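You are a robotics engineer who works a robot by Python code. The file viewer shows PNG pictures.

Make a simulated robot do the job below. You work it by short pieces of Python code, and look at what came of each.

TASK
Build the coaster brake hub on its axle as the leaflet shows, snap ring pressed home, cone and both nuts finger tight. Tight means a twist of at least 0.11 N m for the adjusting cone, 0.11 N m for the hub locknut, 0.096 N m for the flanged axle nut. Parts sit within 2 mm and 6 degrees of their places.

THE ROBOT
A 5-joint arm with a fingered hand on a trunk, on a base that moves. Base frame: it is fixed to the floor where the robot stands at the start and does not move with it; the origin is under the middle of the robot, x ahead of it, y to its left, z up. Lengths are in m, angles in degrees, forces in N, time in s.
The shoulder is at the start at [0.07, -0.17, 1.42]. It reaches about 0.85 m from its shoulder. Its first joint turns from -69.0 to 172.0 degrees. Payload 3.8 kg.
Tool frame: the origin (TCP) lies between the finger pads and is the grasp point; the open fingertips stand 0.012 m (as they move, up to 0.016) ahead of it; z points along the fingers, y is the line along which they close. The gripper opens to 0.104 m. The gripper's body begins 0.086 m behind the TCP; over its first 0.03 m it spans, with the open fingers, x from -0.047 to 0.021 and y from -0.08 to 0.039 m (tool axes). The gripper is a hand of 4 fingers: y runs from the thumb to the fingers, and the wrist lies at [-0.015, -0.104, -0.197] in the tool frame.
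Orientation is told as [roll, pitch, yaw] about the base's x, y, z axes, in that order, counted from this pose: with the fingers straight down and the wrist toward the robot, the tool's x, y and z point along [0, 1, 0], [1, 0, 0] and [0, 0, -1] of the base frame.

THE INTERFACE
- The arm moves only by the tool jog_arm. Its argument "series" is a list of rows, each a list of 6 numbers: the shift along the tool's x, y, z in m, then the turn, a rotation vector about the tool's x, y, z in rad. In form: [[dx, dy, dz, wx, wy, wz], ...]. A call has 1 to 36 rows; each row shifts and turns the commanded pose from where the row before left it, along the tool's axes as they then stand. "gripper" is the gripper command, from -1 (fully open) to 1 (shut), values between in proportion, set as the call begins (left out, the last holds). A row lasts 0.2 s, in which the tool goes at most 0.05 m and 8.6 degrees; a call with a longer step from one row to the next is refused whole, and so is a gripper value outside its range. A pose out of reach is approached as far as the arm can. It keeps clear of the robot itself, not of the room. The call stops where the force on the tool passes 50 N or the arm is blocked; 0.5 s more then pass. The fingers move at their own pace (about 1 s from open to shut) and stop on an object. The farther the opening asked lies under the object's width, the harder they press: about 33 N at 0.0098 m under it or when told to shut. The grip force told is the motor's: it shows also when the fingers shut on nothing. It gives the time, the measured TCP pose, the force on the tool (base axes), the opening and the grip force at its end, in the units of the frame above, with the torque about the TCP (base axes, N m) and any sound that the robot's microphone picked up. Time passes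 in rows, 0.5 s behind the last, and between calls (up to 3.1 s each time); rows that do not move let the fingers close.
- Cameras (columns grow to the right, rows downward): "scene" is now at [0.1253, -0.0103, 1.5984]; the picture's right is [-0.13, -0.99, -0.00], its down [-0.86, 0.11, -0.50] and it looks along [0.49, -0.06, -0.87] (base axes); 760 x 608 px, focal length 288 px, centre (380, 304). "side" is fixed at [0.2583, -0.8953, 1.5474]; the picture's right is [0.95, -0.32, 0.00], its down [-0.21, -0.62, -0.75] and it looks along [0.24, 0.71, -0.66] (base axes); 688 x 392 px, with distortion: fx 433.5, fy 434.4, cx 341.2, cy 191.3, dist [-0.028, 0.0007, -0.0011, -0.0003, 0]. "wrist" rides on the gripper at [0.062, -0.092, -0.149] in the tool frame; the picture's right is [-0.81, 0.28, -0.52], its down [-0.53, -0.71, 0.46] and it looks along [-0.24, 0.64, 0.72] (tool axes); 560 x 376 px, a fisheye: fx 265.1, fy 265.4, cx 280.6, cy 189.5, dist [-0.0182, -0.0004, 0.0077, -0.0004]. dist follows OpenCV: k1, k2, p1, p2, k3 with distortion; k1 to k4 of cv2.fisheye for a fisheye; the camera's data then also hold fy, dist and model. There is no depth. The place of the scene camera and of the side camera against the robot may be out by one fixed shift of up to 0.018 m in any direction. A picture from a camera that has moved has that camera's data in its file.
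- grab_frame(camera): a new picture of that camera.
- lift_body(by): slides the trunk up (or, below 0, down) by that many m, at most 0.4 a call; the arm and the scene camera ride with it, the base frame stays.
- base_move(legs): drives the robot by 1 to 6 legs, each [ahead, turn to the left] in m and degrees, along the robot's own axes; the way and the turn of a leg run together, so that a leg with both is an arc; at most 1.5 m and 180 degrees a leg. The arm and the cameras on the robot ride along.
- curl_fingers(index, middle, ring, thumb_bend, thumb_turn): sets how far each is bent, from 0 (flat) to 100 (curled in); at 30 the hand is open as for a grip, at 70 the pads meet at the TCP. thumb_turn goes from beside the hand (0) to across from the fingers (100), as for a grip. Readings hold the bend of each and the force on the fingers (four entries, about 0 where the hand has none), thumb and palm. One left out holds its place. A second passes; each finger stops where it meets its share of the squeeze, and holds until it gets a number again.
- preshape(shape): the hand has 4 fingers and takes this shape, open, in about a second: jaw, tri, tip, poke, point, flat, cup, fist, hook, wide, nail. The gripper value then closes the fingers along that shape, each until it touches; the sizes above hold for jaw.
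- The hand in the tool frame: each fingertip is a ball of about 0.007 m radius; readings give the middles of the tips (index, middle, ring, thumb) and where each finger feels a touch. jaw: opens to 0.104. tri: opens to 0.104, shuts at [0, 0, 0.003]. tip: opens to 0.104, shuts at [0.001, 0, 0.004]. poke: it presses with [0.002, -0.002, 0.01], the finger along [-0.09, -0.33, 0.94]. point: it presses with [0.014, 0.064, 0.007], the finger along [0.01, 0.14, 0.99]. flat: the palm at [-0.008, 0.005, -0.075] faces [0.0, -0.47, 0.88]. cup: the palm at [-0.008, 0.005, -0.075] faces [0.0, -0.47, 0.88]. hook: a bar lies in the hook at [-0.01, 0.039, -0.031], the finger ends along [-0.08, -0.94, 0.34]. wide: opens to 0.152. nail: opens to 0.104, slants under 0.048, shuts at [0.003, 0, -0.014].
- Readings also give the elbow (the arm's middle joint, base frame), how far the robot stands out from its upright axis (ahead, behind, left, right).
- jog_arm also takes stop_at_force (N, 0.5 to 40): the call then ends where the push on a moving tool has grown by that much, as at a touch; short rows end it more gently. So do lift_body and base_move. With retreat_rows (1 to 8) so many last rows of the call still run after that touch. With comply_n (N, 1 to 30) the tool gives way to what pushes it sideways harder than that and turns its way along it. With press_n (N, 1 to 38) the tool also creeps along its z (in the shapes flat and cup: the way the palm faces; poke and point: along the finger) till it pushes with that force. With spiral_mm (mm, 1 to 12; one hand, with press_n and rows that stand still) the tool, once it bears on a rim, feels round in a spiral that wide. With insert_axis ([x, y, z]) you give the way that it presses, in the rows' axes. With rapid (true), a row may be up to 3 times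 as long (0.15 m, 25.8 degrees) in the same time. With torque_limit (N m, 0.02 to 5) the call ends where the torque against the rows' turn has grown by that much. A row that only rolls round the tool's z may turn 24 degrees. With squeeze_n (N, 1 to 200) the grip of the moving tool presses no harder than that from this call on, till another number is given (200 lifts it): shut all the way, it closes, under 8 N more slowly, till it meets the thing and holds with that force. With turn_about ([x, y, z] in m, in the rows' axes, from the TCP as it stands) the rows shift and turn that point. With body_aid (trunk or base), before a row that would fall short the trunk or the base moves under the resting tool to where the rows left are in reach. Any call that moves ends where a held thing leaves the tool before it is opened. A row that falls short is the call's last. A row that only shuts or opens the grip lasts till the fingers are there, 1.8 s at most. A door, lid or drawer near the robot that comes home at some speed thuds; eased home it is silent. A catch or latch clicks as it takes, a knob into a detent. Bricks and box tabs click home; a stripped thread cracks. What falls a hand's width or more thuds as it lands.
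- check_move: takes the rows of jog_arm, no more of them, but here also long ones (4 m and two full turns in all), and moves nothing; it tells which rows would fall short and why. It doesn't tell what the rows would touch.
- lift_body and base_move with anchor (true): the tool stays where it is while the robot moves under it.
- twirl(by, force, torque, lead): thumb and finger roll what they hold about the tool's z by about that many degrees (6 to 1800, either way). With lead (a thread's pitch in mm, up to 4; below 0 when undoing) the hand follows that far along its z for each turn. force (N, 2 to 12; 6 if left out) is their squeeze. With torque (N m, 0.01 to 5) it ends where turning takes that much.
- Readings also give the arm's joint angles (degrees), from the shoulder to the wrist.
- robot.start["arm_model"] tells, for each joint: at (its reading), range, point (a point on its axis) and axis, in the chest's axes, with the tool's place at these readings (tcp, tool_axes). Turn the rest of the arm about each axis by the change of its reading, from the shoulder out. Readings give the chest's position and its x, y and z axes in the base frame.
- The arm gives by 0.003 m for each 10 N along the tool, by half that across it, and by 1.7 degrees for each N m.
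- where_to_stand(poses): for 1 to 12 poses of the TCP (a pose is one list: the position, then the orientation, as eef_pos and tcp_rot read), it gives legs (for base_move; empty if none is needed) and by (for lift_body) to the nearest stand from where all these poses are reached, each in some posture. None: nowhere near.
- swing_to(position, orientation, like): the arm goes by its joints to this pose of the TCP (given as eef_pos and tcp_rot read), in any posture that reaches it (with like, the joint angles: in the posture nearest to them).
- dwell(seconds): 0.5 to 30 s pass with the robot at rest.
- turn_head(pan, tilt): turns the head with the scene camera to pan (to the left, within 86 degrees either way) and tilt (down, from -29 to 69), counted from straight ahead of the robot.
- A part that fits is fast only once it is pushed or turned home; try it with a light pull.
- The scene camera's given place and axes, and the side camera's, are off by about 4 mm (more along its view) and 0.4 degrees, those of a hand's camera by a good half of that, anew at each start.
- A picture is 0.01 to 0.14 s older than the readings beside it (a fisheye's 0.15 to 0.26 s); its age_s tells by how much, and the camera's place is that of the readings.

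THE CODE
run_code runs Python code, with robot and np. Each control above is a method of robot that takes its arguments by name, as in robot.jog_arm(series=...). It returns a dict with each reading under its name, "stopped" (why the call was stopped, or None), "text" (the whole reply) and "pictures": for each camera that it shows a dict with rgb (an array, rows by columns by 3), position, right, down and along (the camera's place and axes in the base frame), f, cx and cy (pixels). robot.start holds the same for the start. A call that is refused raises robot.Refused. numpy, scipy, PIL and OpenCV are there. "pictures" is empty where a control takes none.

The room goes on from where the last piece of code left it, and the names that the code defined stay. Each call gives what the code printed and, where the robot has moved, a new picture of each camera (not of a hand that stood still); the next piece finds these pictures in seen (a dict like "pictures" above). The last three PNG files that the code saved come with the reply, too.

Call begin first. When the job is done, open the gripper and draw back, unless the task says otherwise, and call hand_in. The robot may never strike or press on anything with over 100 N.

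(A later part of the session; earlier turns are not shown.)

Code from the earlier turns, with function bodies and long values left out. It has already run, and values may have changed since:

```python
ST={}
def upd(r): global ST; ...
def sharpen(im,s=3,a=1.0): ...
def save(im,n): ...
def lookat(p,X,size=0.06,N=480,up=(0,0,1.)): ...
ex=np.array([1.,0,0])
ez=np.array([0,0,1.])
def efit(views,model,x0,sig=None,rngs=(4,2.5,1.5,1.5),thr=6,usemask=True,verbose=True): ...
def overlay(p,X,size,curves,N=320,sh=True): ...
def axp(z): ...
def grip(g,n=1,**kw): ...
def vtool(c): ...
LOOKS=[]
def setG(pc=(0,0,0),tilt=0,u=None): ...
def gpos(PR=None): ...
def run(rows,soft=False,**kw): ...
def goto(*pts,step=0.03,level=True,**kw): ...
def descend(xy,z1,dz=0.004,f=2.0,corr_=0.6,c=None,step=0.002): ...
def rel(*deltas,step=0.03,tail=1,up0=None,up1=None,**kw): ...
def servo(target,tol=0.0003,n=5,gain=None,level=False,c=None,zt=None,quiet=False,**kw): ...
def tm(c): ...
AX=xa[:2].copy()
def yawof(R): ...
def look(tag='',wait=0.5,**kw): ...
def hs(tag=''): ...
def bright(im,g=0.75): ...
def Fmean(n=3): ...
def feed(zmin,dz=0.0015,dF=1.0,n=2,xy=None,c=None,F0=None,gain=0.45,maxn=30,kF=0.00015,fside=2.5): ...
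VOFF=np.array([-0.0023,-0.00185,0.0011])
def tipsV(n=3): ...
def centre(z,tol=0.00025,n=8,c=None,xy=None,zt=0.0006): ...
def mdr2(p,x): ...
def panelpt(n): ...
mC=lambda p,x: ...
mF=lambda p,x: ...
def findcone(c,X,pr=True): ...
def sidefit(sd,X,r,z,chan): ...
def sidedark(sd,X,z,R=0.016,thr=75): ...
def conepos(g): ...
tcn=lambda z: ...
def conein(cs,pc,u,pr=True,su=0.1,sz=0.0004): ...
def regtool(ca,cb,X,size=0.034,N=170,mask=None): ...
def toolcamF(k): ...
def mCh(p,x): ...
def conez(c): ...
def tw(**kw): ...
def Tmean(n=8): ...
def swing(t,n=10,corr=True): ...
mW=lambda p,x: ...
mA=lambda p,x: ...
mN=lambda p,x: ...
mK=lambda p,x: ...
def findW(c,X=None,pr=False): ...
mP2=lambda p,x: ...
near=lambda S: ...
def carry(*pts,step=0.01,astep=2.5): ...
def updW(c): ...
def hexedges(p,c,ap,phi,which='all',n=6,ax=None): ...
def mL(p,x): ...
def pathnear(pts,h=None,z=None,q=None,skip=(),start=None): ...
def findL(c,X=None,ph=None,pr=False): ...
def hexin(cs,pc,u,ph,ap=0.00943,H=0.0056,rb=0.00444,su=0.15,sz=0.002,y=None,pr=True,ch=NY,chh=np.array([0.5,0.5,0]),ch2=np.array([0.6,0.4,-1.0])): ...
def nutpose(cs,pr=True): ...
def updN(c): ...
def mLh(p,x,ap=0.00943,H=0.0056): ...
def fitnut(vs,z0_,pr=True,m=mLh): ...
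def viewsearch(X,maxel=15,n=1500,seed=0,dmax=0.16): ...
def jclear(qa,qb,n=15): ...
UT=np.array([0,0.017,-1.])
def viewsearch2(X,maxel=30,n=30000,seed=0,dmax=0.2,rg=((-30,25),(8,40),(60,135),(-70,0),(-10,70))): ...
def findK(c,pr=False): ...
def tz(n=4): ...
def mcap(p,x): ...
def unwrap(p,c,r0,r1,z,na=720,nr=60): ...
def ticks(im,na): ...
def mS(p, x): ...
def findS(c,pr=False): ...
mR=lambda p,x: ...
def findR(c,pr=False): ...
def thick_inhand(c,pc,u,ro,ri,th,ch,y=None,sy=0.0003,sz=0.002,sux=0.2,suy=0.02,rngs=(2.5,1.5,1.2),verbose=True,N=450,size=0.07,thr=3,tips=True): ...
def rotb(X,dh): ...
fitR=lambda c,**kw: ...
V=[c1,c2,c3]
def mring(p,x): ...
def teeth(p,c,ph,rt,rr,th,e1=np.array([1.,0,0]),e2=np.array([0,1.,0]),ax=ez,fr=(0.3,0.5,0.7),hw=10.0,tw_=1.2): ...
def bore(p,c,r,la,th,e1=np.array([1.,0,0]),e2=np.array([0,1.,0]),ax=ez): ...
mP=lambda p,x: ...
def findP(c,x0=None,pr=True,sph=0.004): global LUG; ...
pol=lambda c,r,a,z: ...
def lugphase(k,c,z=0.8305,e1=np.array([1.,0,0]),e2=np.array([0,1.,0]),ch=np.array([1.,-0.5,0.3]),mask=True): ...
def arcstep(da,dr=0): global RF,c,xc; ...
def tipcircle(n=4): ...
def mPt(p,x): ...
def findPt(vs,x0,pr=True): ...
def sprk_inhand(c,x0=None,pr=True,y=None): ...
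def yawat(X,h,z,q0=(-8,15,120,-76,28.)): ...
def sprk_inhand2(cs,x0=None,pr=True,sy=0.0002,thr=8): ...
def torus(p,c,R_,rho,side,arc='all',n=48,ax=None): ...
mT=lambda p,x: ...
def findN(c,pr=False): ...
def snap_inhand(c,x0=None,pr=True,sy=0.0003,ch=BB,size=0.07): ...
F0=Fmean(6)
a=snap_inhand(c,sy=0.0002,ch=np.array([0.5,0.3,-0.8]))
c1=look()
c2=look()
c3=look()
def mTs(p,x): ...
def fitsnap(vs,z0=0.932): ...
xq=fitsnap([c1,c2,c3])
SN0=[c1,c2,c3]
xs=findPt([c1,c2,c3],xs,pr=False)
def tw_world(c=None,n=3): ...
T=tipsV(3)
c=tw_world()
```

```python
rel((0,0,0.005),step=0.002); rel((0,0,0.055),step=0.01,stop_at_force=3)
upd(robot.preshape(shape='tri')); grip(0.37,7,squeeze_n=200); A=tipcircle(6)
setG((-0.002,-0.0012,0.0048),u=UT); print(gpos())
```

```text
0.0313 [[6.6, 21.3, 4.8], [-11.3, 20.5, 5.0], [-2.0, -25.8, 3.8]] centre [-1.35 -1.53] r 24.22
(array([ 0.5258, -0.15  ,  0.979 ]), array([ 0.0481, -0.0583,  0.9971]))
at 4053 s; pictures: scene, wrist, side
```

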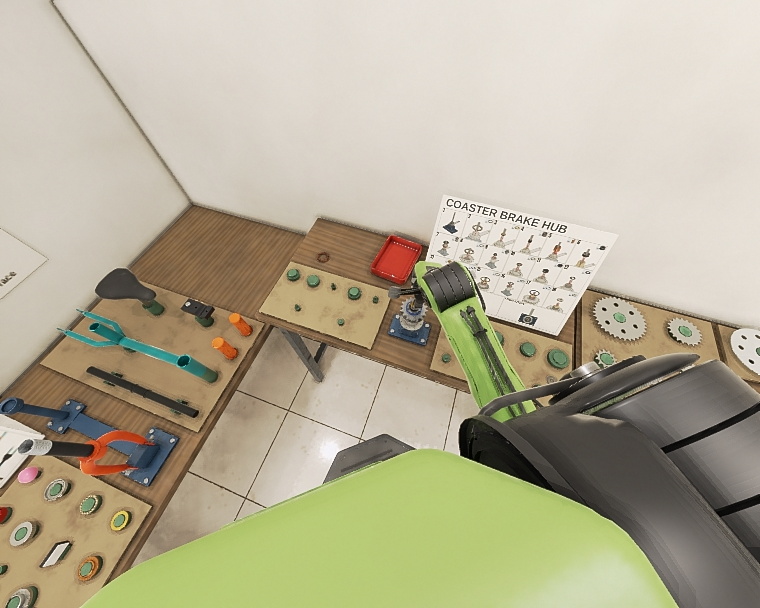

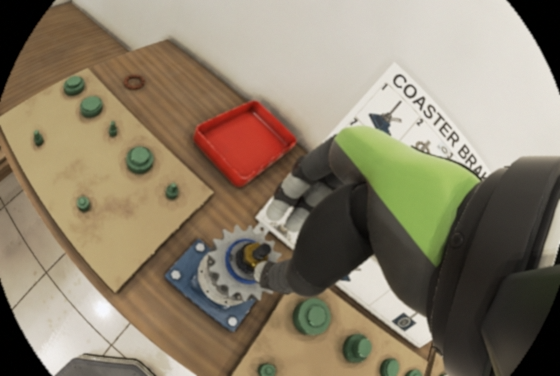

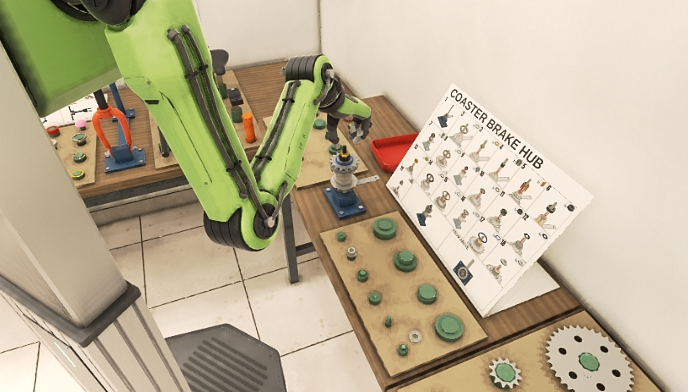

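```python
setG((-0.0018,-0.0011,0.0046),u=(0,0.013,-1))
goto(axp(0.979),step=0.004)
c=servo(axp(0.975),tol=0.0007,n=2,level=True)
c=descend(AX,0.9425,dz=0.012,f=2.0,c=c)
c=centre(0.9415,tol=0.0003,zt=0.001,n=5,c=c)
r=rel((0,0,-0.006),step=0.0008,stop_at_force=2,soft=True); c=tw_world()
r=run([[0]*6]*6,press_n=5,soft=True); c=tw_world(); fitsnap([c]); print(np.round((gpos(vtool(c))[0][:2]-AX)*1000,2))
save(sharpen(bright(lookat(c,axp(0.935),0.07,600),0.6),3),'a.png')
```

```text
servo 0: err mm [ 1.57 -2.68 -6.29] tilt deg [ 0.23 -0.01] n 34 F [0.5, -0.8, 0.0] 
  servo 1: err mm [-0.02 -0.06 -0.44] tilt deg [0.17 0.02] n 35 F [-0.8, -0.4, -0.7] 
  z 963.0 xy err [0.57 0.45] F [0.3, 0.7, 0.0] ff [0.1, 0.0, 0.1, 0.0, 0.1, 0.1] open 0.0313
  z 951.4 xy err [1.01 0.72] F [0.0, -0.2, -0.7] ff [0.0, 0.1, 0.0, 0.0, 0.0, 0.0] open 0.0313
  z 941.9 xy err [-0.92  0.52] F [-0.5, 0.3, -0.9] ff [0.0, 0.1, 0.1, 0.0, 0.0, 0.1] open 0.0313
  centred in 1 err [ 0.21  0.03 -0.07] tilt [ 0.11 -0.08] F [-0.5, -0.5, 0.2] ff 0.0 0.0
STOPPED stopped in row 9: the force on the tool changed by as much as was asked; the commanded pos None
    f3: r 28.7 z 929.2 | ff [0.1, 0.1, 0.1, 0.0, 0.0, 0.1] F [-0.1 -0.3  0.6] G z 938.13 open 0.035
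    f0: r 23.7 z 929.3 | f3: r 24.0 z 929.1 | ff [1.8, 0.2, 0.0, 0.0, 3.7, 0.0] F [0.6 0.1 5.9] G z 937.35 open 0.0302
  snap ring off [-0.01 -0.12] mid z 931.81 tilt [-1.5 -1.8] dr 0.07
[-0.51  0.62]
at 4070 s; pictures: scene, wrist, side, a.png
```

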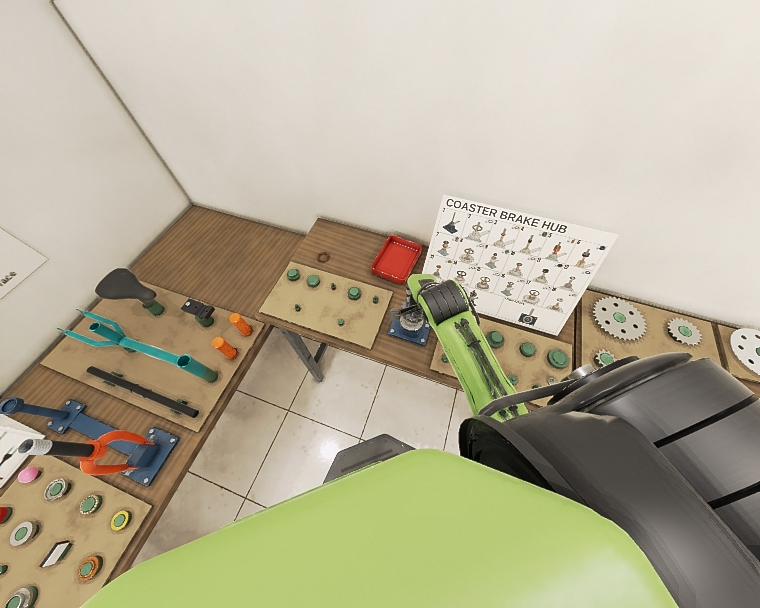

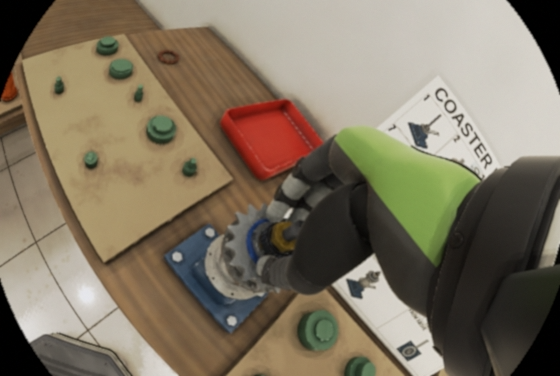

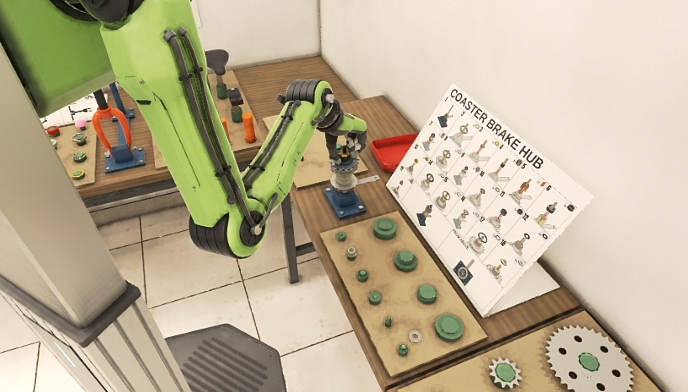

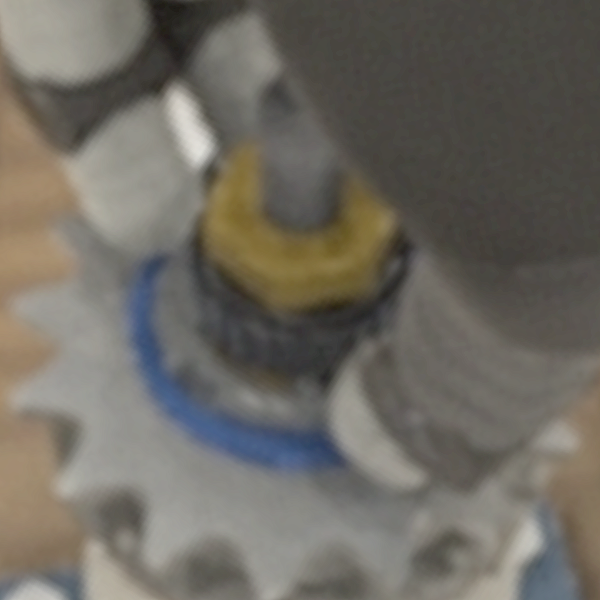

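```python
rel((0,0,0.004),step=0.002); rel((0,0,0.015),step=0.005)
grip(0.52,6); A=tipcircle(5); hs()
c=servo(axp(0.957),tol=0.0004,n=4,zt=0.002,level=True)
c=descend(AX,0.9445,dz=0.005,f=1.5,c=c,step=0.001)
c=centre(0.9445,tol=0.0003,zt=0.001,n=4,c=c)
r=rel((0,0,-0.006),step=0.0008,stop_at_force=2,soft=True); c=tw_world(); print(np.round((gpos(vtool(c))[0][:2]-AX)*1000,2))
```

```text
0.0279 [[6.9, 18.0, 5.6], [-11.3, 18.0, 5.0], [-2.1, -22.6, 4.4]] centre [-2.09 -1.31] r 21.34
 open 0.0279 ff 0.1 0.1 touch [None, None] q [ -8.  14. 122. -78.  24.]
  servo 0: err mm [0.02 0.24 3.02] tilt deg [ 0.12 -0.1 ] n 35 F [-0.2, -0.6, 1.1] 
  servo 1: err mm [-0.59  0.51  1.04] tilt deg [ 0.17 -0.1 ] n 36 F [0.2, -0.2, -0.2] 
  servo 2: err mm [-0.48 -0.32  1.26] tilt deg [ 0.28 -0.13] n 36 F [1.1, 0.6, -0.4] 
  servo 3: err mm [-0.48 -0.26  1.33] tilt deg [ 0.28 -0.15] n 35 F [-0.5, 0.3, 0.2] 
  servo 4: err mm [ 1.31 -0.37  0.52] tilt deg [ 0.2  -0.11] n 35 F [0.0, 0.5, 0.3] 
  z 951.5 xy err [0.59 0.67] F [0.0, 0.3, -0.7] ff [0.1, 0.0, 0.1, 0.1, 0.0, 0.1] open 0.0279
  z 947.2 xy err [ 0.45 -0.68] F [-0.3, 0.4, -0.7] ff [0.1, 0.0, 0.0, 0.0, 0.0, 0.0] open 0.0279
  z 944.3 xy err [-0.1  -0.36] F [0.3, -0.6, -0.2] ff [0.0, 0.1, 0.1, 0.0, 0.0, 0.0] open 0.0279
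  centred in 4 err [-0.63  0.29  0.73] tilt [ 0.18 -0.15] F [-0.1, -0.4, -0.3] ff 0.0 0.0
STOPPED stopped in row 9: the force on the tool changed by as much as was asked; the commanded pos None
    f1: r 19.6 z 931.8 | ff [0.1, 1.1, 0.0, 0.0, 0.0, 0.0] F [0.4 0.1 1.6] G z 940.25 open 0.0275
[ 0.96 -0.39]
at 4095 s; pictures: scene, wrist, side
```

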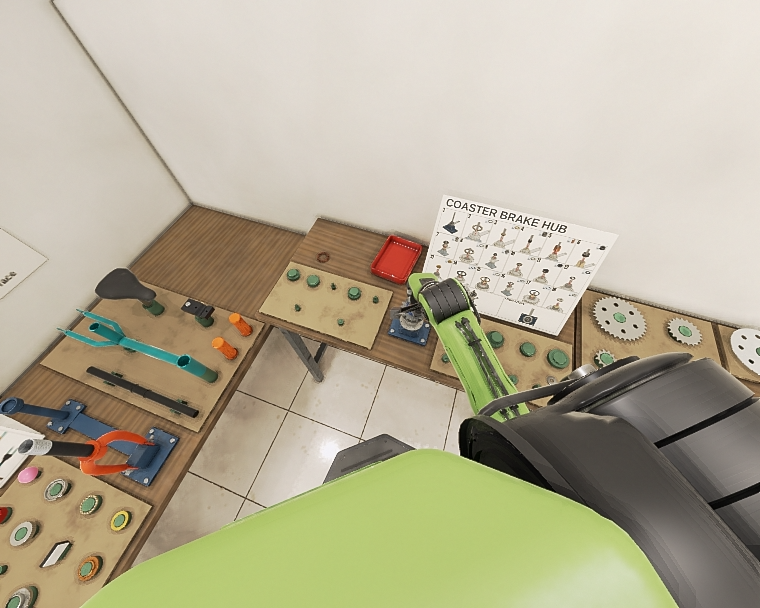

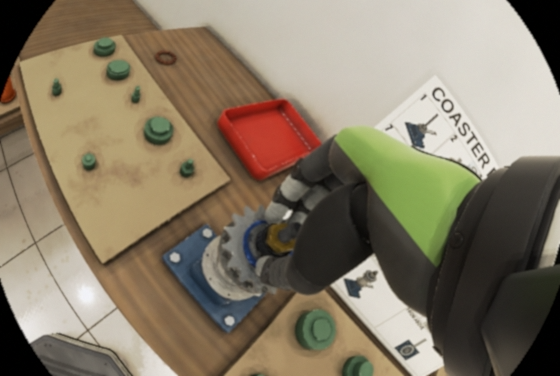

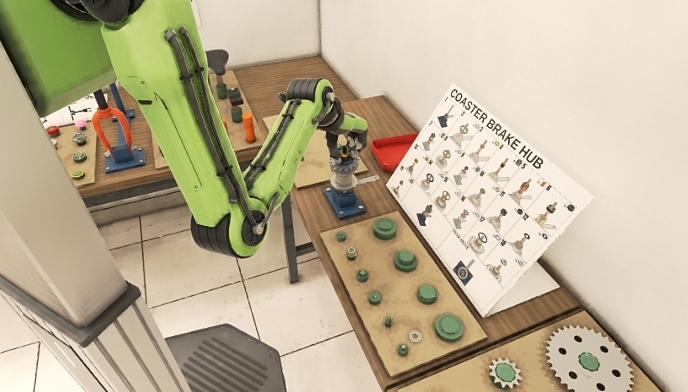

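```python
for f in (5,9):
    r=run([[0]*6]*6,press_n=f,soft=True); print(r.get('sound')); c=tw_world(); print(np.round((gpos(vtool(c))[0][:2]-AX)*1000,2))
fitsnap([c])
print(r['text'][:1500])
```

```text
None
    f1: r 19.3 z 932.2 | f3: r 16.7 z 934.1 | ff [0.0, 2.9, 0.0, 0.0, 2.0, 0.1] F [ 0.2 -0.5  4.7] G z 939.64 open 0.0231
[ 1.01 -0.27]
None
    f1: r 19.1 z 931.6 | f3: r 18.0 z 932.1 | ff [0.0, 5.5, 0.0, 0.0, 4.7, 0.1] F [ 0.  -0.6  9.7] G z 938.92 open 0.0235
[ 1.59 -0.05]
  snap ring off [-0.02 -0.05] mid z 931.5 tilt [-0.2 -2.4] dr 0.05
time: 4099.8
eef_pos: [0.5258, -0.1481, 0.9425]
tcp_rot: [0.1, -0.9, 26.0]
ft_force: [0.2, -0.6, 9.3]
mean force: [0.3, -0.4, 7.87]
ft_torque: [-0.07, 0.01, 0.03]
opening: 0.0235
grip_force: 0.8
shape: tri
bend: [61.0, 63.0, 97.0, 61.0, 100.0]
finger forces: [0.1, 5.4, 0.0, 0.0, 4.9, 0.0]
fingertips: [[0.0086, 0.0188, 0.0041], [-0.0087, 0.0169, 0.003], [-0.0246, -0.0075, -0.058], [0.0002, -0.02, 0.0035]]
touch: [-, [-0.0112, 0.014, 0.0107], -, [-0.0002, -0.0183, 0.0093]]
joint angles: [-8.7, 14.0, 0.0, 118.9, 0.0, -74.4, 23.1]
elbow: [0.2532, -0.413, 1.0704]
joints allow a turn about the tool's z of: [0.0, 0.0]
trunk travel left (down, up): [-0.854, 0.086]
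robot x, y, heading: [0.0413, -0.2591, 42.8]
stands out: [0.485, 0.272, 0.309, 0.31]
chest position: [0.0444, -0.2621, 1.4011]
chest axes: [[0.7362, 0.6768, 0.001], [-0.6768, 0.7362, -0.0003], [-0.0009, -0.0005, 1.0]]
head pan, tilt: [-20.1, 60.0]
at 4101 s; pictures: scene, wrist, side
```

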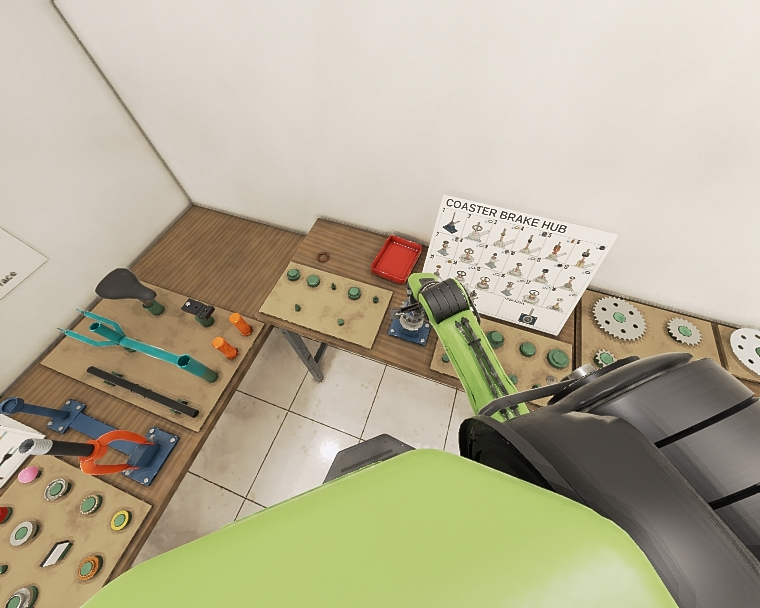

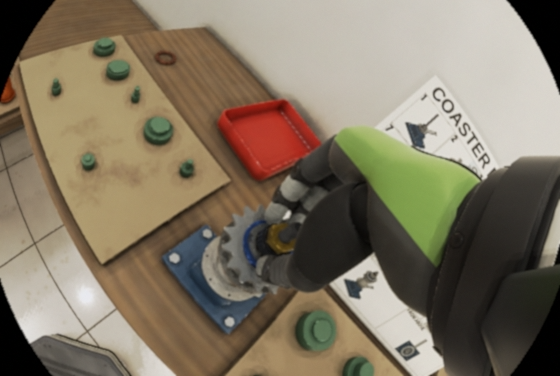

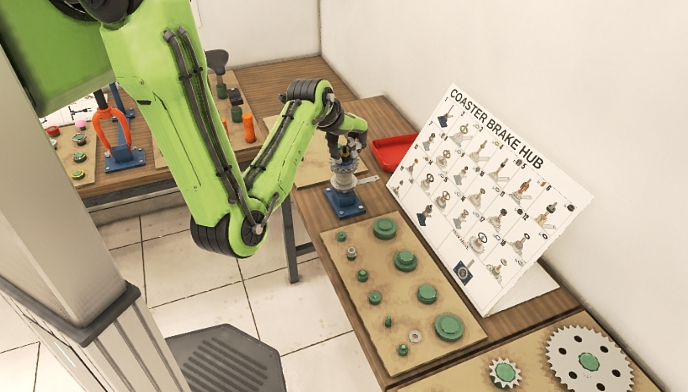

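```python
def sounds(r): return [l for l in r['text'].split('\n') if any(w in l.lower() for w in ('sound','heard','click','snap'))]
for f in (14,19,24):
    r=run([[0]*6]*6,press_n=f,soft=True); s=sounds(r); print(f,s,r['stopped']); c=tw_world(); print(np.round((gpos(vtool(c))[0][:2]-AX)*1000,2)); fitsnap([c])
    if s: break
```

```text
14 [] None
    f1: r 19.2 z 932.3 | f3: r 19.0 z 931.9 | ff [0.3, 6.7, 0.1, 0.0, 7.2, 0.0] F [ 0.3 -1.3 13.9] G z 938.66 open 0.0238
[1.7  0.22]
  snap ring off [-0.   -0.08] mid z 931.9 tilt [-0.1 -0.1] dr 0.14
19 [] None
    f0: r 20.4 z 932.5 | f1: r 19.5 z 932.0 | f3: r 19.6 z 931.7 | ff [0.5, 8.1, 0.0, 0.0, 11.0, 0.0] F [ 0.3 -1.6 18.8] G z 938.63 open 0.0242
[1.65 0.29]
  snap ring off [-0.  -0.1] mid z 931.96 tilt [ 0.5 -0.1] dr 0.21
24 [] None
    f0: r 20.2 z 932.6 | f1: r 19.5 z 931.8 | f3: r 18.9 z 932.8 | ff [0.7, 8.6, 0.1, 0.0, 14.4, 0.0] F [-0.6 -1.8 23. ] G z 938.49 open 0.0249
[1.93 0.48]
  snap ring off [ 0.01 -0.08] mid z 932.47 tilt [-0.4  1.4] dr 0.21
at 4110 s; pictures: scene, wrist, side
```

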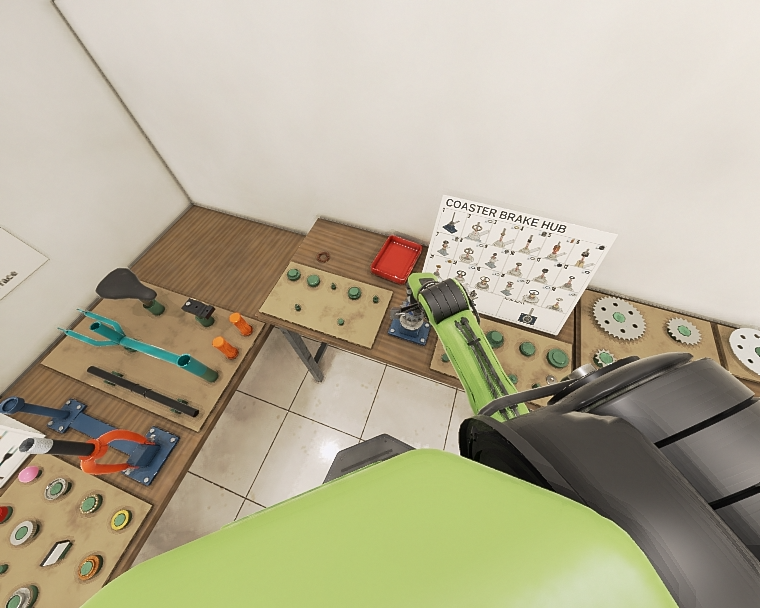

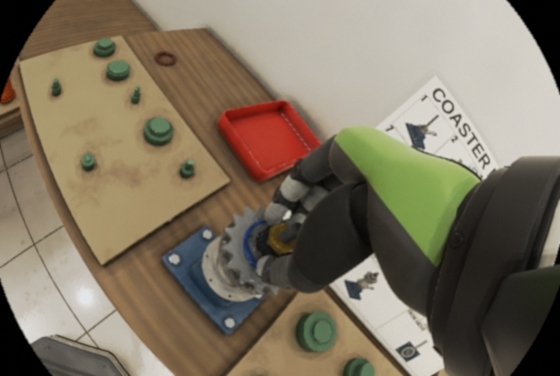

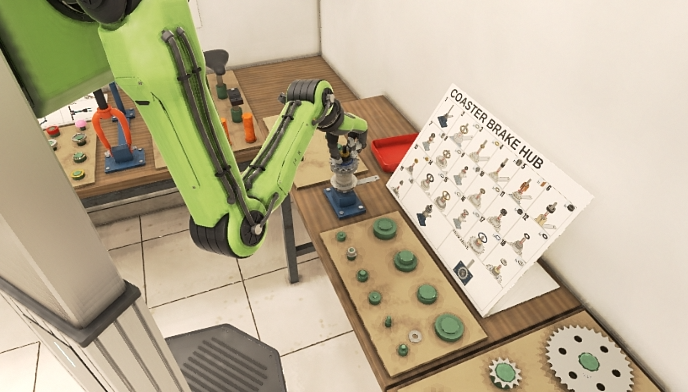

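```python
for f in (30,36):
    r=run([[0]*6]*8,press_n=f,soft=True); s=sounds(r); print(f,s,r['stopped'],[k for k in r.keys()]); c=tw_world(); print(np.round((gpos(vtool(c))[0][:2]-AX)*1000,2)); fitsnap([c])
    if s: break
print(r['text'])
```

```text
30 [] None ['stopped', 'text', 'time', 'eef_pos', 'tcp_rot', 'ft_force', 'mean force', 'ft_torque', 'opening', 'grip_force', 'shape', 'bend', 'finger forces', 'fingertips', 'touch', 'joint angles', 'elbow', "joints allow a turn about the tool's z of", 'trunk travel left (down, up)', 'robot x, y, heading', 'stands out', 'chest position', 'chest axes', 'head pan, tilt', 'pictures']
    f0: r 21.0 z 932.4 | f1: r 20.5 z 931.7 | f3: r 17.9 z 931.3 | ff [3.6, 10.2, 0.0, 0.0, 19.1, 0.0] F [-0.4 -2.  30. ] G z 938.12 open 0.0247
[2.42 0.99]
  snap ring off [ 0.02 -0.16] mid z 933.21 tilt [-1. -0.] dr 0.1
36 [] None ['stopped', 'text', 'time', 'eef_pos', 'tcp_rot', 'ft_force', 'mean force', 'ft_torque', 'opening', 'grip_force', 'shape', 'bend', 'finger forces', 'fingertips', 'touch', 'joint angles', 'elbow', "joints allow a turn about the tool's z of", 'trunk travel left (down, up)', 'robot x, y, heading', 'stands out', 'chest position', 'chest axes', 'head pan, tilt', 'pictures']
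    f1: r 16.4 z 932.7 | f3: r 15.1 z 934.7 | ff [0.1, 6.1, 0.0, 0.0, 0.4, 0.0] F [-0.1 -2.2 35.6] G z 936.81 open 0.027
[1.95 1.73]
  snap ring off [-0.02  0.12] mid z 931.82 tilt [-0.1 -0.8] dr 0.04
time: 4115.8
eef_pos: [0.5263, -0.1456, 0.941]
tcp_rot: [0.3, -1.7, 26.4]
ft_force: [-0.4, -2.6, 35.7]
mean force: [0.32, -2.73, 34.9]
ft_torque: [-0.16, 0.07, 0.01]
opening: 0.0268
grip_force: 4.8
shape: tri
bend: [63.0, 65.0, 99.0, 59.0, 100.0]
finger forces: [0.1, 5.3, 0.0, 0.1, 0.5, 0.0]
fingertips: [[0.0099, 0.0166, 0.0028], [-0.0094, 0.0159, 0.0019], [-0.0248, -0.0064, -0.0624], [-0.0013, -0.0192, 0.0021]]
touch: [-, [-0.0075, 0.0124, 0.0076], -, [-0.001, -0.0167, 0.0044]]
joint angles: [-8.7, 13.9, 0.0, 117.9, 0.0, -72.6, 23.0]
elbow: [0.2488, -0.4157, 1.073]
joints allow a turn about the tool's z of: [0.0, 0.0]
trunk travel left (down, up): [-0.854, 0.086]
robot x, y, heading: [0.0413, -0.2591, 42.8]
stands out: [0.487, 0.272, 0.309, 0.309]
chest position: [0.0395, -0.2635, 1.4006]
chest axes: [[0.7362, 0.6768, 0.0035], [-0.6768, 0.7362, -0.0014], [-0.0035, -0.0013, 1.0]]
head pan, tilt: [-20.1, 60.0]
at 4117 s; pictures: scene, wrist, side
```

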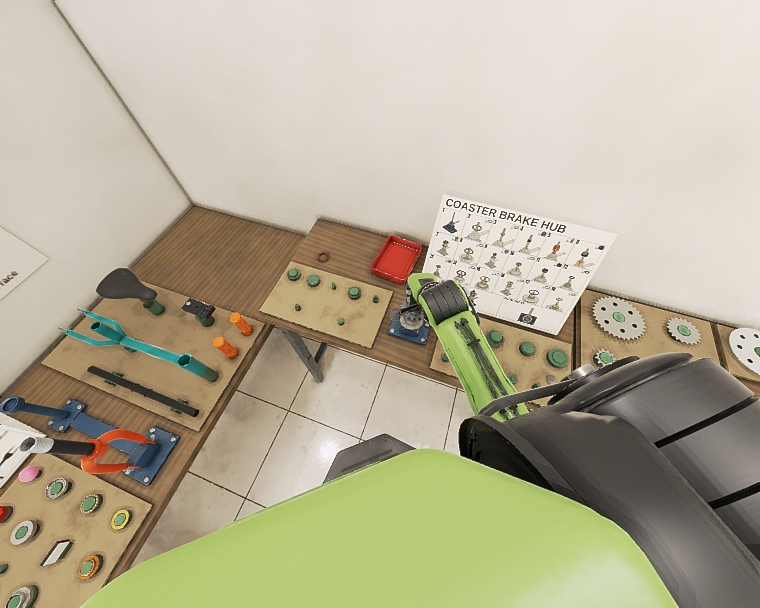

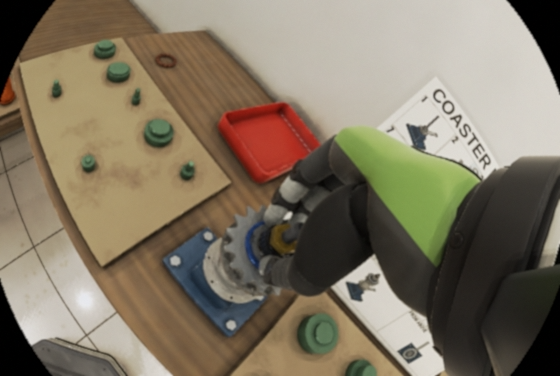

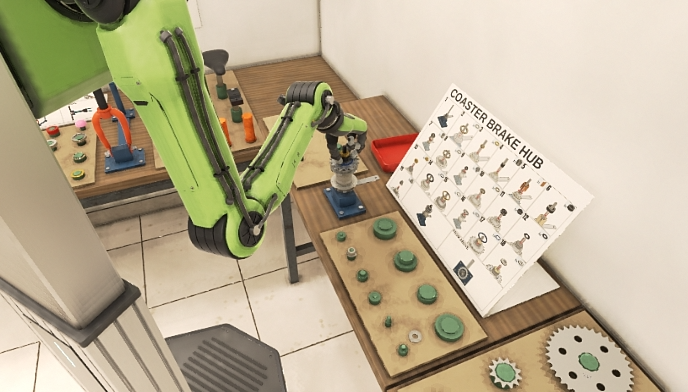

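```python
SNDLOG=[]
STD=set(['stopped','text','time','eef_pos','tcp_rot','ft_force','mean force','ft_torque','opening','grip_force','shape','bend','finger forces','fingertips','touch','joint angles','elbow',"joints allow a turn about the tool's z of",'trunk travel left (down, up)','robot x, y, heading','stands out','chest position','chest axes','head pan, tilt','pictures'])
def upd(r):
    global ST
    ST=r; ex={k:v for k,v in r.items() if k not in STD}
    if ex: SNDLOG.append((r.get('time'),ex)); print('   EXTRA',r.get('time'),str(ex)[:300])
    return r
r=run([[0]*6]*8,press_n=10,soft=True); hs(); print(ST['ft_force'],ST['finger forces'])
r=run([[0]*6]*6,press_n=2,soft=True); hs(); print(ST['ft_force'],ST['finger forces'])
rel((0,0,0.004),step=0.001); hs(); grip(0.25,4)
rel((0,0,0.012),step=0.003,stop_at_force=3); c1=look()
rel((0,0,0.02),step=0.005,stop_at_force=3); c2=look(); fitsnap([c1]); fitsnap([c2])
from collections import Counter
ex=[(k['raw']['st'].get('time'),{a:b for a,b in k['raw']['st'].items() if a not in STD}) for k in LOOKS if 'raw' in k and 'st' in k['raw']]
ex=[e for e in ex if e[1]]; print(Counter(a for e in ex for a in e[1])); print(ex[-8:])
save(np.hstack([sharpen(bright(lookat(k,axp(0.933),0.07,600),0.6),3) for k in (c1,c2)]),'a.png')
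```

```text
open 0.0236 ff 0.6 0.6 touch [[8.0, 17.9, 9.8], [2.0, -16.1, 5.7]] q [ -9.  14. 119. -74.  23.]
[-0.3, 0.6, 12.3] [0.6, 1.0, 0.0, 0.0, 0.6, 0.0]
 open 0.023 ff 0.3 0.6 touch [None, [-0.1, -18.1, 8.1]] q [ -9.  14. 119. -74.  23.]
[-0.1, 0.0, 3.6] [0.3, 2.0, 0.1, 0.1, 0.6, 0.0]
   EXTRA 4122.5 {'stopped in row 5': 'the held thing left the tool; the commanded pose is now the measured one'}
STOPPED stopped in row 5: the held thing left the tool; the commanded pose is now the measured one None
time:4122.5 | stopped:stopped in row 5: the held thing left the tool; the commanded pose is now the measured one | eef_pos:[0.5257, -0.1489, 0.9464] | tcp_rot:[-0.2, -0.7, 26.1] | ft_force:[0.2, 0.6, 0.0] | ft_torque:[0.01, -0.01, 0.01] | opening:0.0252 | grip_force:0.1
Traceback (most recent call last):
  File "code480", line 10, in <module>
    rel((0,0,0.004),step=0.001); hs(); grip(0.25,4)
    ~~~^^^^^^^^^^^^^^^^^^^^^^^^
  File "code40", line 5, in rel
    return run(grows(deltas,step,up0,up1)+[[0]*6]*tail,**kw)
  File "code29", line 32, in run
    if not soft: brief(r); raise Halt()
                           ^^^^^^^^^^^^
Halt
at 4123 s; pictures: scene, wrist, side
```

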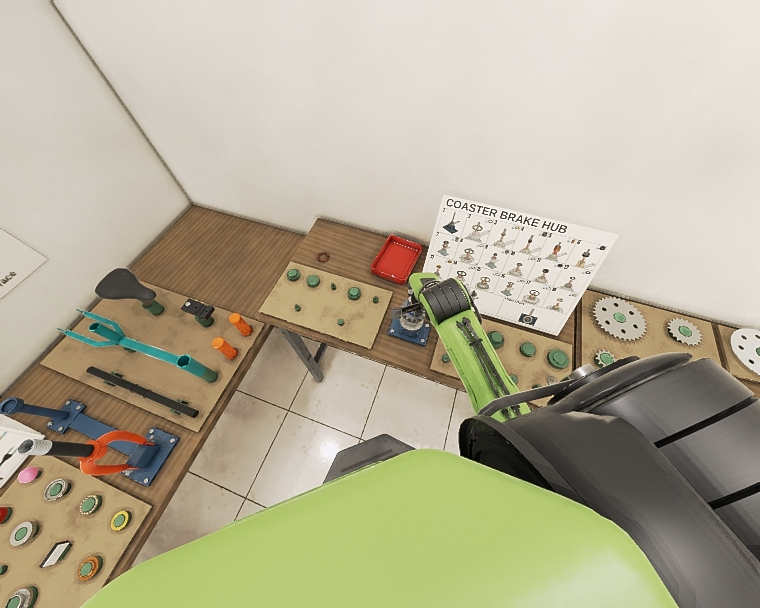

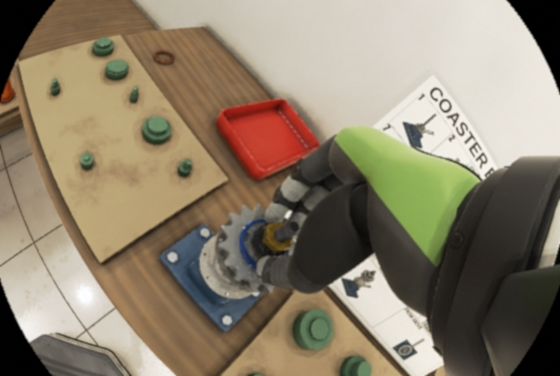

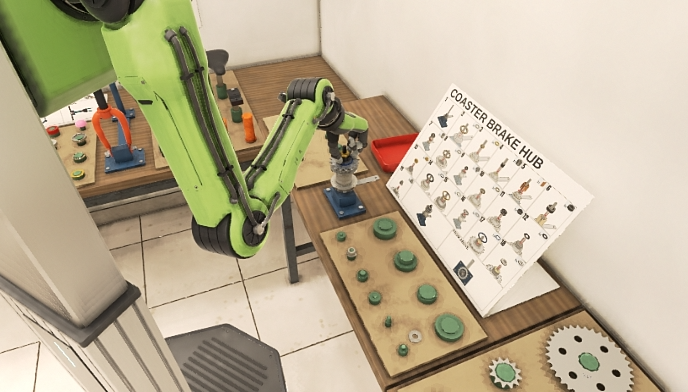

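```python
grip(0.25,4)
rel((0,0,0.012),step=0.003,stop_at_force=3); c1=look()
rel((0,0,0.02),step=0.005,stop_at_force=3); c2=look(); fitsnap([c1]); fitsnap([c2])
from collections import Counter
ex=[(k['raw']['st'].get('time'),{a:b for a,b in k['raw']['st'].items() if a not in STD}) for k in LOOKS if 'raw' in k and 'st' in k['raw']]
ex=[e for e in ex if e[1]]; print(Counter(a for e in ex for a in e[1])); print(ex[-8:])
save(np.hstack([sharpen(bright(lookat(k,axp(0.933),0.07,520),0.6),3) for k in (SN0[2],c1,c2)]),'a.png')
fitnut([c1,c2],0.952); fitnut(SN0,0.952)
```

```text
loc n=36+15 med=0.59 w=[ 0.1  0.4 -0.4 -1.  -0.7 -0.2] sdTCP=[0.27 0.2  0.33]
 loc n=34+7 med=0.65 w=[-1.2  0.5  0.9  0.7  1.3  1.9] sdTCP=[0.29 0.23 0.35]
  snap ring off [ 0.05 -0.19] mid z 931.8 tilt [1.1 0.7] dr 0.3
  snap ring off [ 0.03 -0.15] mid z 932.39 tilt [-0.5  1.2] dr 0.2
Counter()
[]
  nut xy [0.14 0.06] top 952.5 flat 3.9
  nut xy [ 0.1  -0.09] top 952.2 flat 5.3
at 4127 s; pictures: scene, wrist, side, a.png
```

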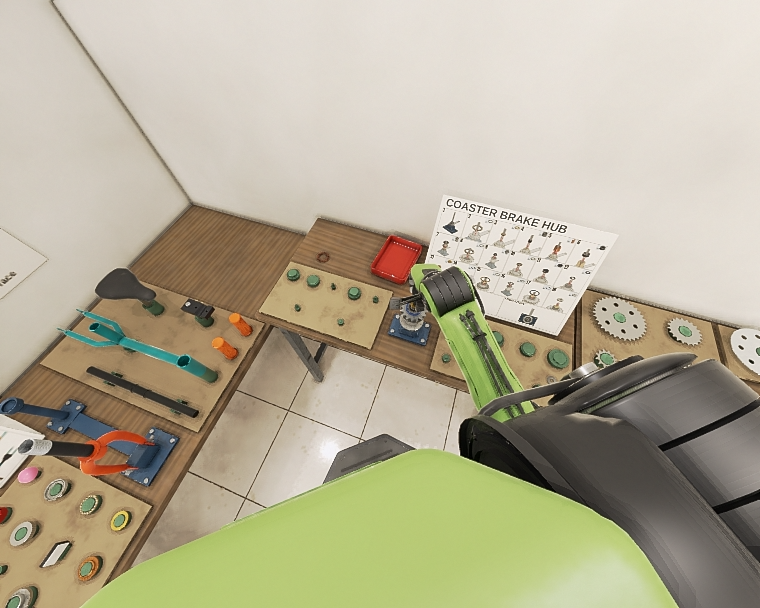

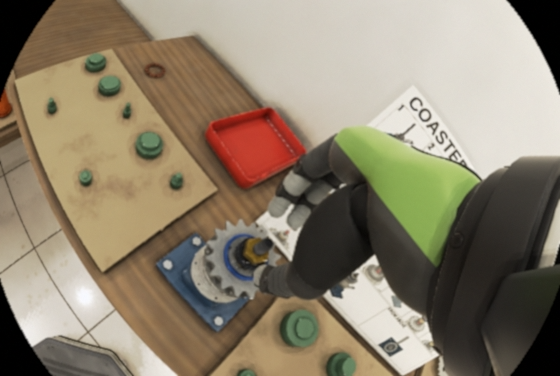

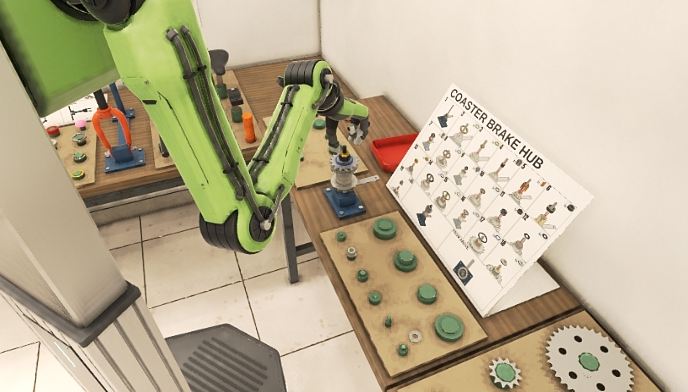

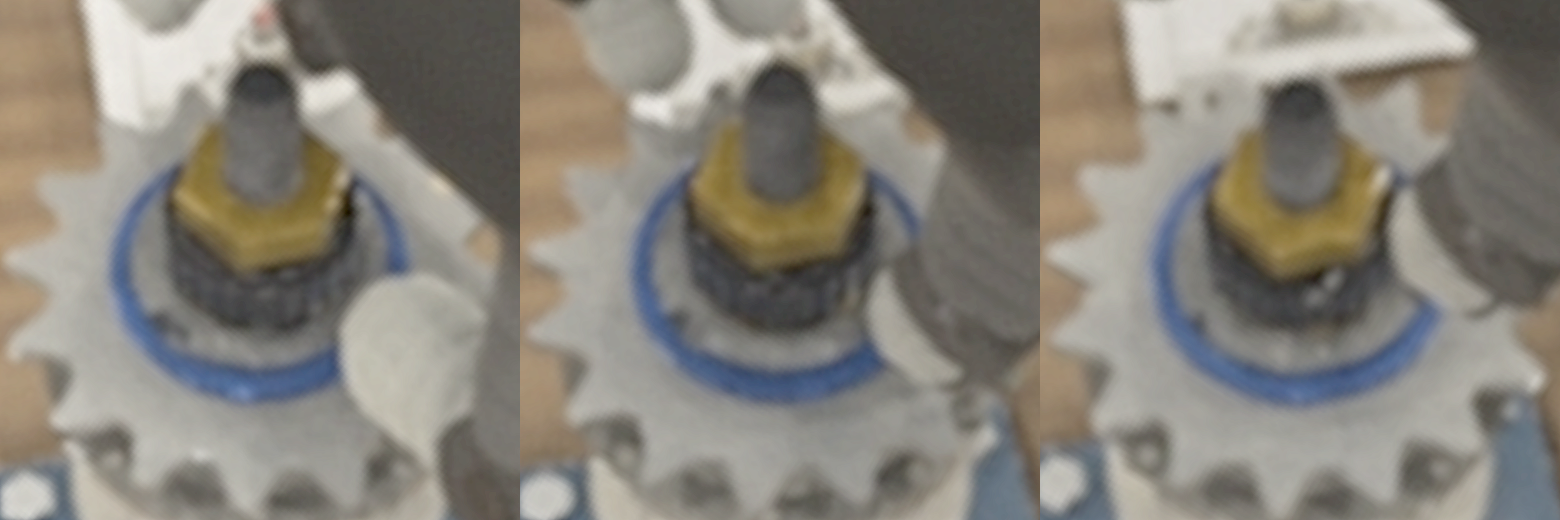

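```python
for k in LOOKS[-75:]:
    st=k['raw']['st']
    if st['shape']=='nail' and 4005<st['time']<4045:
        Pv,Rv=vtool(k); up=Rv.T@ez; a=Rv.T@(axp(0.952)-Pv)
        print(st['time'],'origin z',round(Pv[2]*1000,1),'nut top in tool',np.round(a*1000,1),'yaw',round(yawof(Rv),1),st['finger forces'],st['bend'],np.round(np.array(st['fingertips'][1])*1000,1),(st.get('touch') or [None]*4)[1])
for k in (V[3],V[4],V[5]): fitnut([k],0.952)
```

```text
4005.6 origin z 931.6 nut top in tool [  0.8  -1.7 -20.4] yaw 20.3 [5.2, 0.0, 0.0, 0.0, 5.2, 0.1] [67.0, 99.0, 100.0, 48.0, 100.0] [ -8.6  -3.3 -56.9] None
4007.7 origin z 930.1 nut top in tool [  1.1  -1.  -21.9] yaw 20.4 [5.2, 0.0, 0.0, 0.0, 5.0, 0.0] [67.0, 99.0, 100.0, 48.0, 100.0] [ -8.6  -3.3 -56.9] None
4009.9 origin z 929.3 nut top in tool [  1.   -1.4 -22.7] yaw 20.4 [3.8, 0.0, 0.1, 0.0, 3.7, 0.0] [68.0, 99.0, 100.0, 47.0, 100.0] [ -8.6  -3.3 -56.9] None
4011.9 origin z 928.6 nut top in tool [  0.6  -1.8 -23.4] yaw 20.4 [3.8, 0.0, 0.0, 0.0, 3.8, 0.0] [69.0, 99.0, 100.0, 47.0, 100.0] [ -8.6  -3.3 -56.9] None
4013.9 origin z 927.5 nut top in tool [  0.7  -1.8 -24.6] yaw 20.4 [5.0, 0.0, 0.1, 0.0, 5.1, 0.1] [68.0, 99.0, 100.0, 47.0, 100.0] [ -8.6  -3.3 -56.9] None
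4015.9 origin z 927.4 nut top in tool [  0.8  -1.8 -24.6] yaw 20.4 [5.1, 0.1, 0.0, 0.1, 5.0, 0.1] [68.0, 99.0, 100.0, 47.0, 100.0] [ -8.6  -3.3 -56.9] None
4017.9 origin z 926.3 nut top in tool [  0.8  -1.8 -25.8] yaw 20.8 [5.0, 0.1, 0.0, 0.0, 5.1, 0.0] [68.0, 99.0, 100.0, 47.0, 100.0] [ -8.6  -3.3 -56.9] None
4020.0 origin z 925.3 nut top in tool [  0.8  -1.8 -26.8] yaw 20.8 [4.3, 0.0, 0.0, 0.1, 4.2, 0.0] [68.0, 99.0, 100.0, 47.0, 100.0] [ -8.6  -3.3 -56.9] None
4022.0 origin z 925.3 nut top in tool [  0.8  -1.7 -26.7] yaw 20.8 [4.3, 0.1, 0.0, 0.1, 4.3, 0.0] [68.0, 99.0, 100.0, 47.0, 100.0] [ -8.6  -3.3 -56.9] None
4024.0 origin z 924.5 nut top in tool [  0.9  -1.7 -27.5] yaw 20.8 [6.1, 0.0, 0.0, 0.1, 5.7, 0.1] [68.0, 99.0, 100.0, 49.0, 100.0] [ -8.6  -3.3 -56.9] None
4026.8 origin z 928.7 nut top in tool [  1.3  -0.9 -23.3] yaw 20.8 [0.0, 12.7, 0.0, 0.1, 0.0, 0.1] [60.0, 93.0, 95.0, 38.0, 100.0] [ -7.7  -3.7 -46.3] [-0.0064, 0.0022, -0.0251]
4028.7 origin z 933.7 nut top in tool [ -0.8  -1.5 -18.4] yaw 20.5 [0.1, 0.1, 0.0, 0.1, 0.1, 0.0] [60.0, 93.0, 95.0, 38.0, 100.0] [ -9.2  -4.2 -46.4] None
4030.3 origin z 945.8 nut top in tool [-0.9 -0.9 -6.3] yaw 20.0 [0.0, 0.1, 0.1, 0.0, 0.1, 0.0] [60.0, 93.0, 95.0, 38.0, 100.0] [ -9.2  -4.2 -46.4] None
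4034.4 origin z 945.6 nut top in tool [-1.  -0.8 -6.5] yaw 20.0 [0.1, 0.0, 0.1, 0.0, 0.0, 0.0] [69.0, 93.0, 95.0, 50.0, 100.0] [ -8.6  -3.8 -47.7] None
4035.7 origin z 934.2 nut top in tool [  0.4  -1.5 -17.8] yaw 20.1 [0.1, 0.0, 0.0, 0.1, 0.0, 0.0] [69.0, 93.0, 95.0, 50.0, 100.0] [ -8.6  -3.8 -47.7] None
4039.5 origin z 928.5 nut top in tool [  1.6  -2.  -23.4] yaw 20.1 [0.0, 2.8, 0.0, 0.1, 0.0, 0.0] [69.0, 93.0, 95.0, 50.0, 100.0] [ -9.4  -4.2 -46.6] [-0.0051, 0.0021, -0.0253]
4042.4 origin z 928.3 nut top in tool [  1.7  -2.3 -23.6] yaw 20.2 [0.0, 6.6, 0.0, 0.0, 0.0, 0.1] [69.0, 93.0, 95.0, 50.0, 100.0] [ -8.5  -4.2 -47.9] [-0.0046, 0.0025, -0.0249]
  nut xy [ 0.18 -0.12] top 954.67 flat 6.3
  nut xy [ 0.11 -0.27] top 952.87 flat 1.0
  nut xy [ 0.04 -0.31] top 952.74 flat 6.1
at 4127 s; pictures: none, as the robot has not moved
```

```python
rel((0,0,0.02),step=0.01)
upd(robot.preshape(shape='nail')); grip(0.12,6,squeeze_n=5)
setG((0.0042,-0.002,-0.0052),u=(0.10,-0.011,-1))
goto(axp(0.985),step=0.008)
c=servo(axp(0.975),tol=0.0008,n=2,level=True)
c=descend(AX,0.937,dz=0.012,f=2.0,c=c)
c=centre(0.936,tol=0.0005,zt=0.001,n=3,c=c)
r=rel((0,0,-0.009),step=0.001,stop_at_force=1.5,soft=True); c=tw_world(); print(np.round((gpos(vtool(c))[0][:2]-AX)*1000,2))
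```

```text
servo 0: err mm [  1.06  -1.71 -10.77] tilt deg [-0.09 -0.39] n 37 F [-0.1, -0.7, 0.2] 
  servo 1: err mm [ 0.93 -0.11 -0.6 ] tilt deg [0.15 0.25] n 44 F [0.9, -0.1, 0.5] 
  servo 2: err mm [-0.15 -0.41  0.34] tilt deg [0.14 0.3 ] n 43 F [-0.5, 0.0, -0.3] 
  z 962.6 xy err [-0.57 -0.35] F [0.0, 0.9, -0.9] ff [0.0, 0.1, 0.0, 0.0, 0.0, 0.0] open 0.0458
  z 951.7 xy err [-0.88 -0.63] F [0.4, -0.6, 0.5] ff [0.1, 0.0, 0.0, 0.1, 0.1, 0.0] open 0.0458
  z 939.3 xy err [1.27 0.75] F [0.3, -0.4, 0.4] ff [0.1, 0.0, 0.0, 0.0, 0.0, 0.1] open 0.0458
  z 937.3 xy err [ 0.61 -0.5 ] F [-0.3, -0.4, 0.5] ff [0.0, 0.1, 0.0, 0.1, 0.1, 0.0] open 0.0458
  centred in 1 err [ 0.21  0.29 -0.16] tilt [0.12 0.27] F [0.5, 0.5, -0.6] ff 0.0 0.1
   EXTRA 4147.6 {'stopped in row 10': "the force on the tool changed by as much as was asked; the commanded pose now lies on the row's line, as far along as the tool got"}
STOPPED stopped in row 10: the force on the tool changed by as much as was asked; the commanded po None
    f0: r 27.0 z 928.9 | ff [1.1, 0.0, 0.0, 0.0, 0.2, 0.0] F [-0.2  0.1  1.2] G z 930.12 open 0.0451
[-0.15  0.17]
at 4149 s; pictures: scene, wrist, side
```

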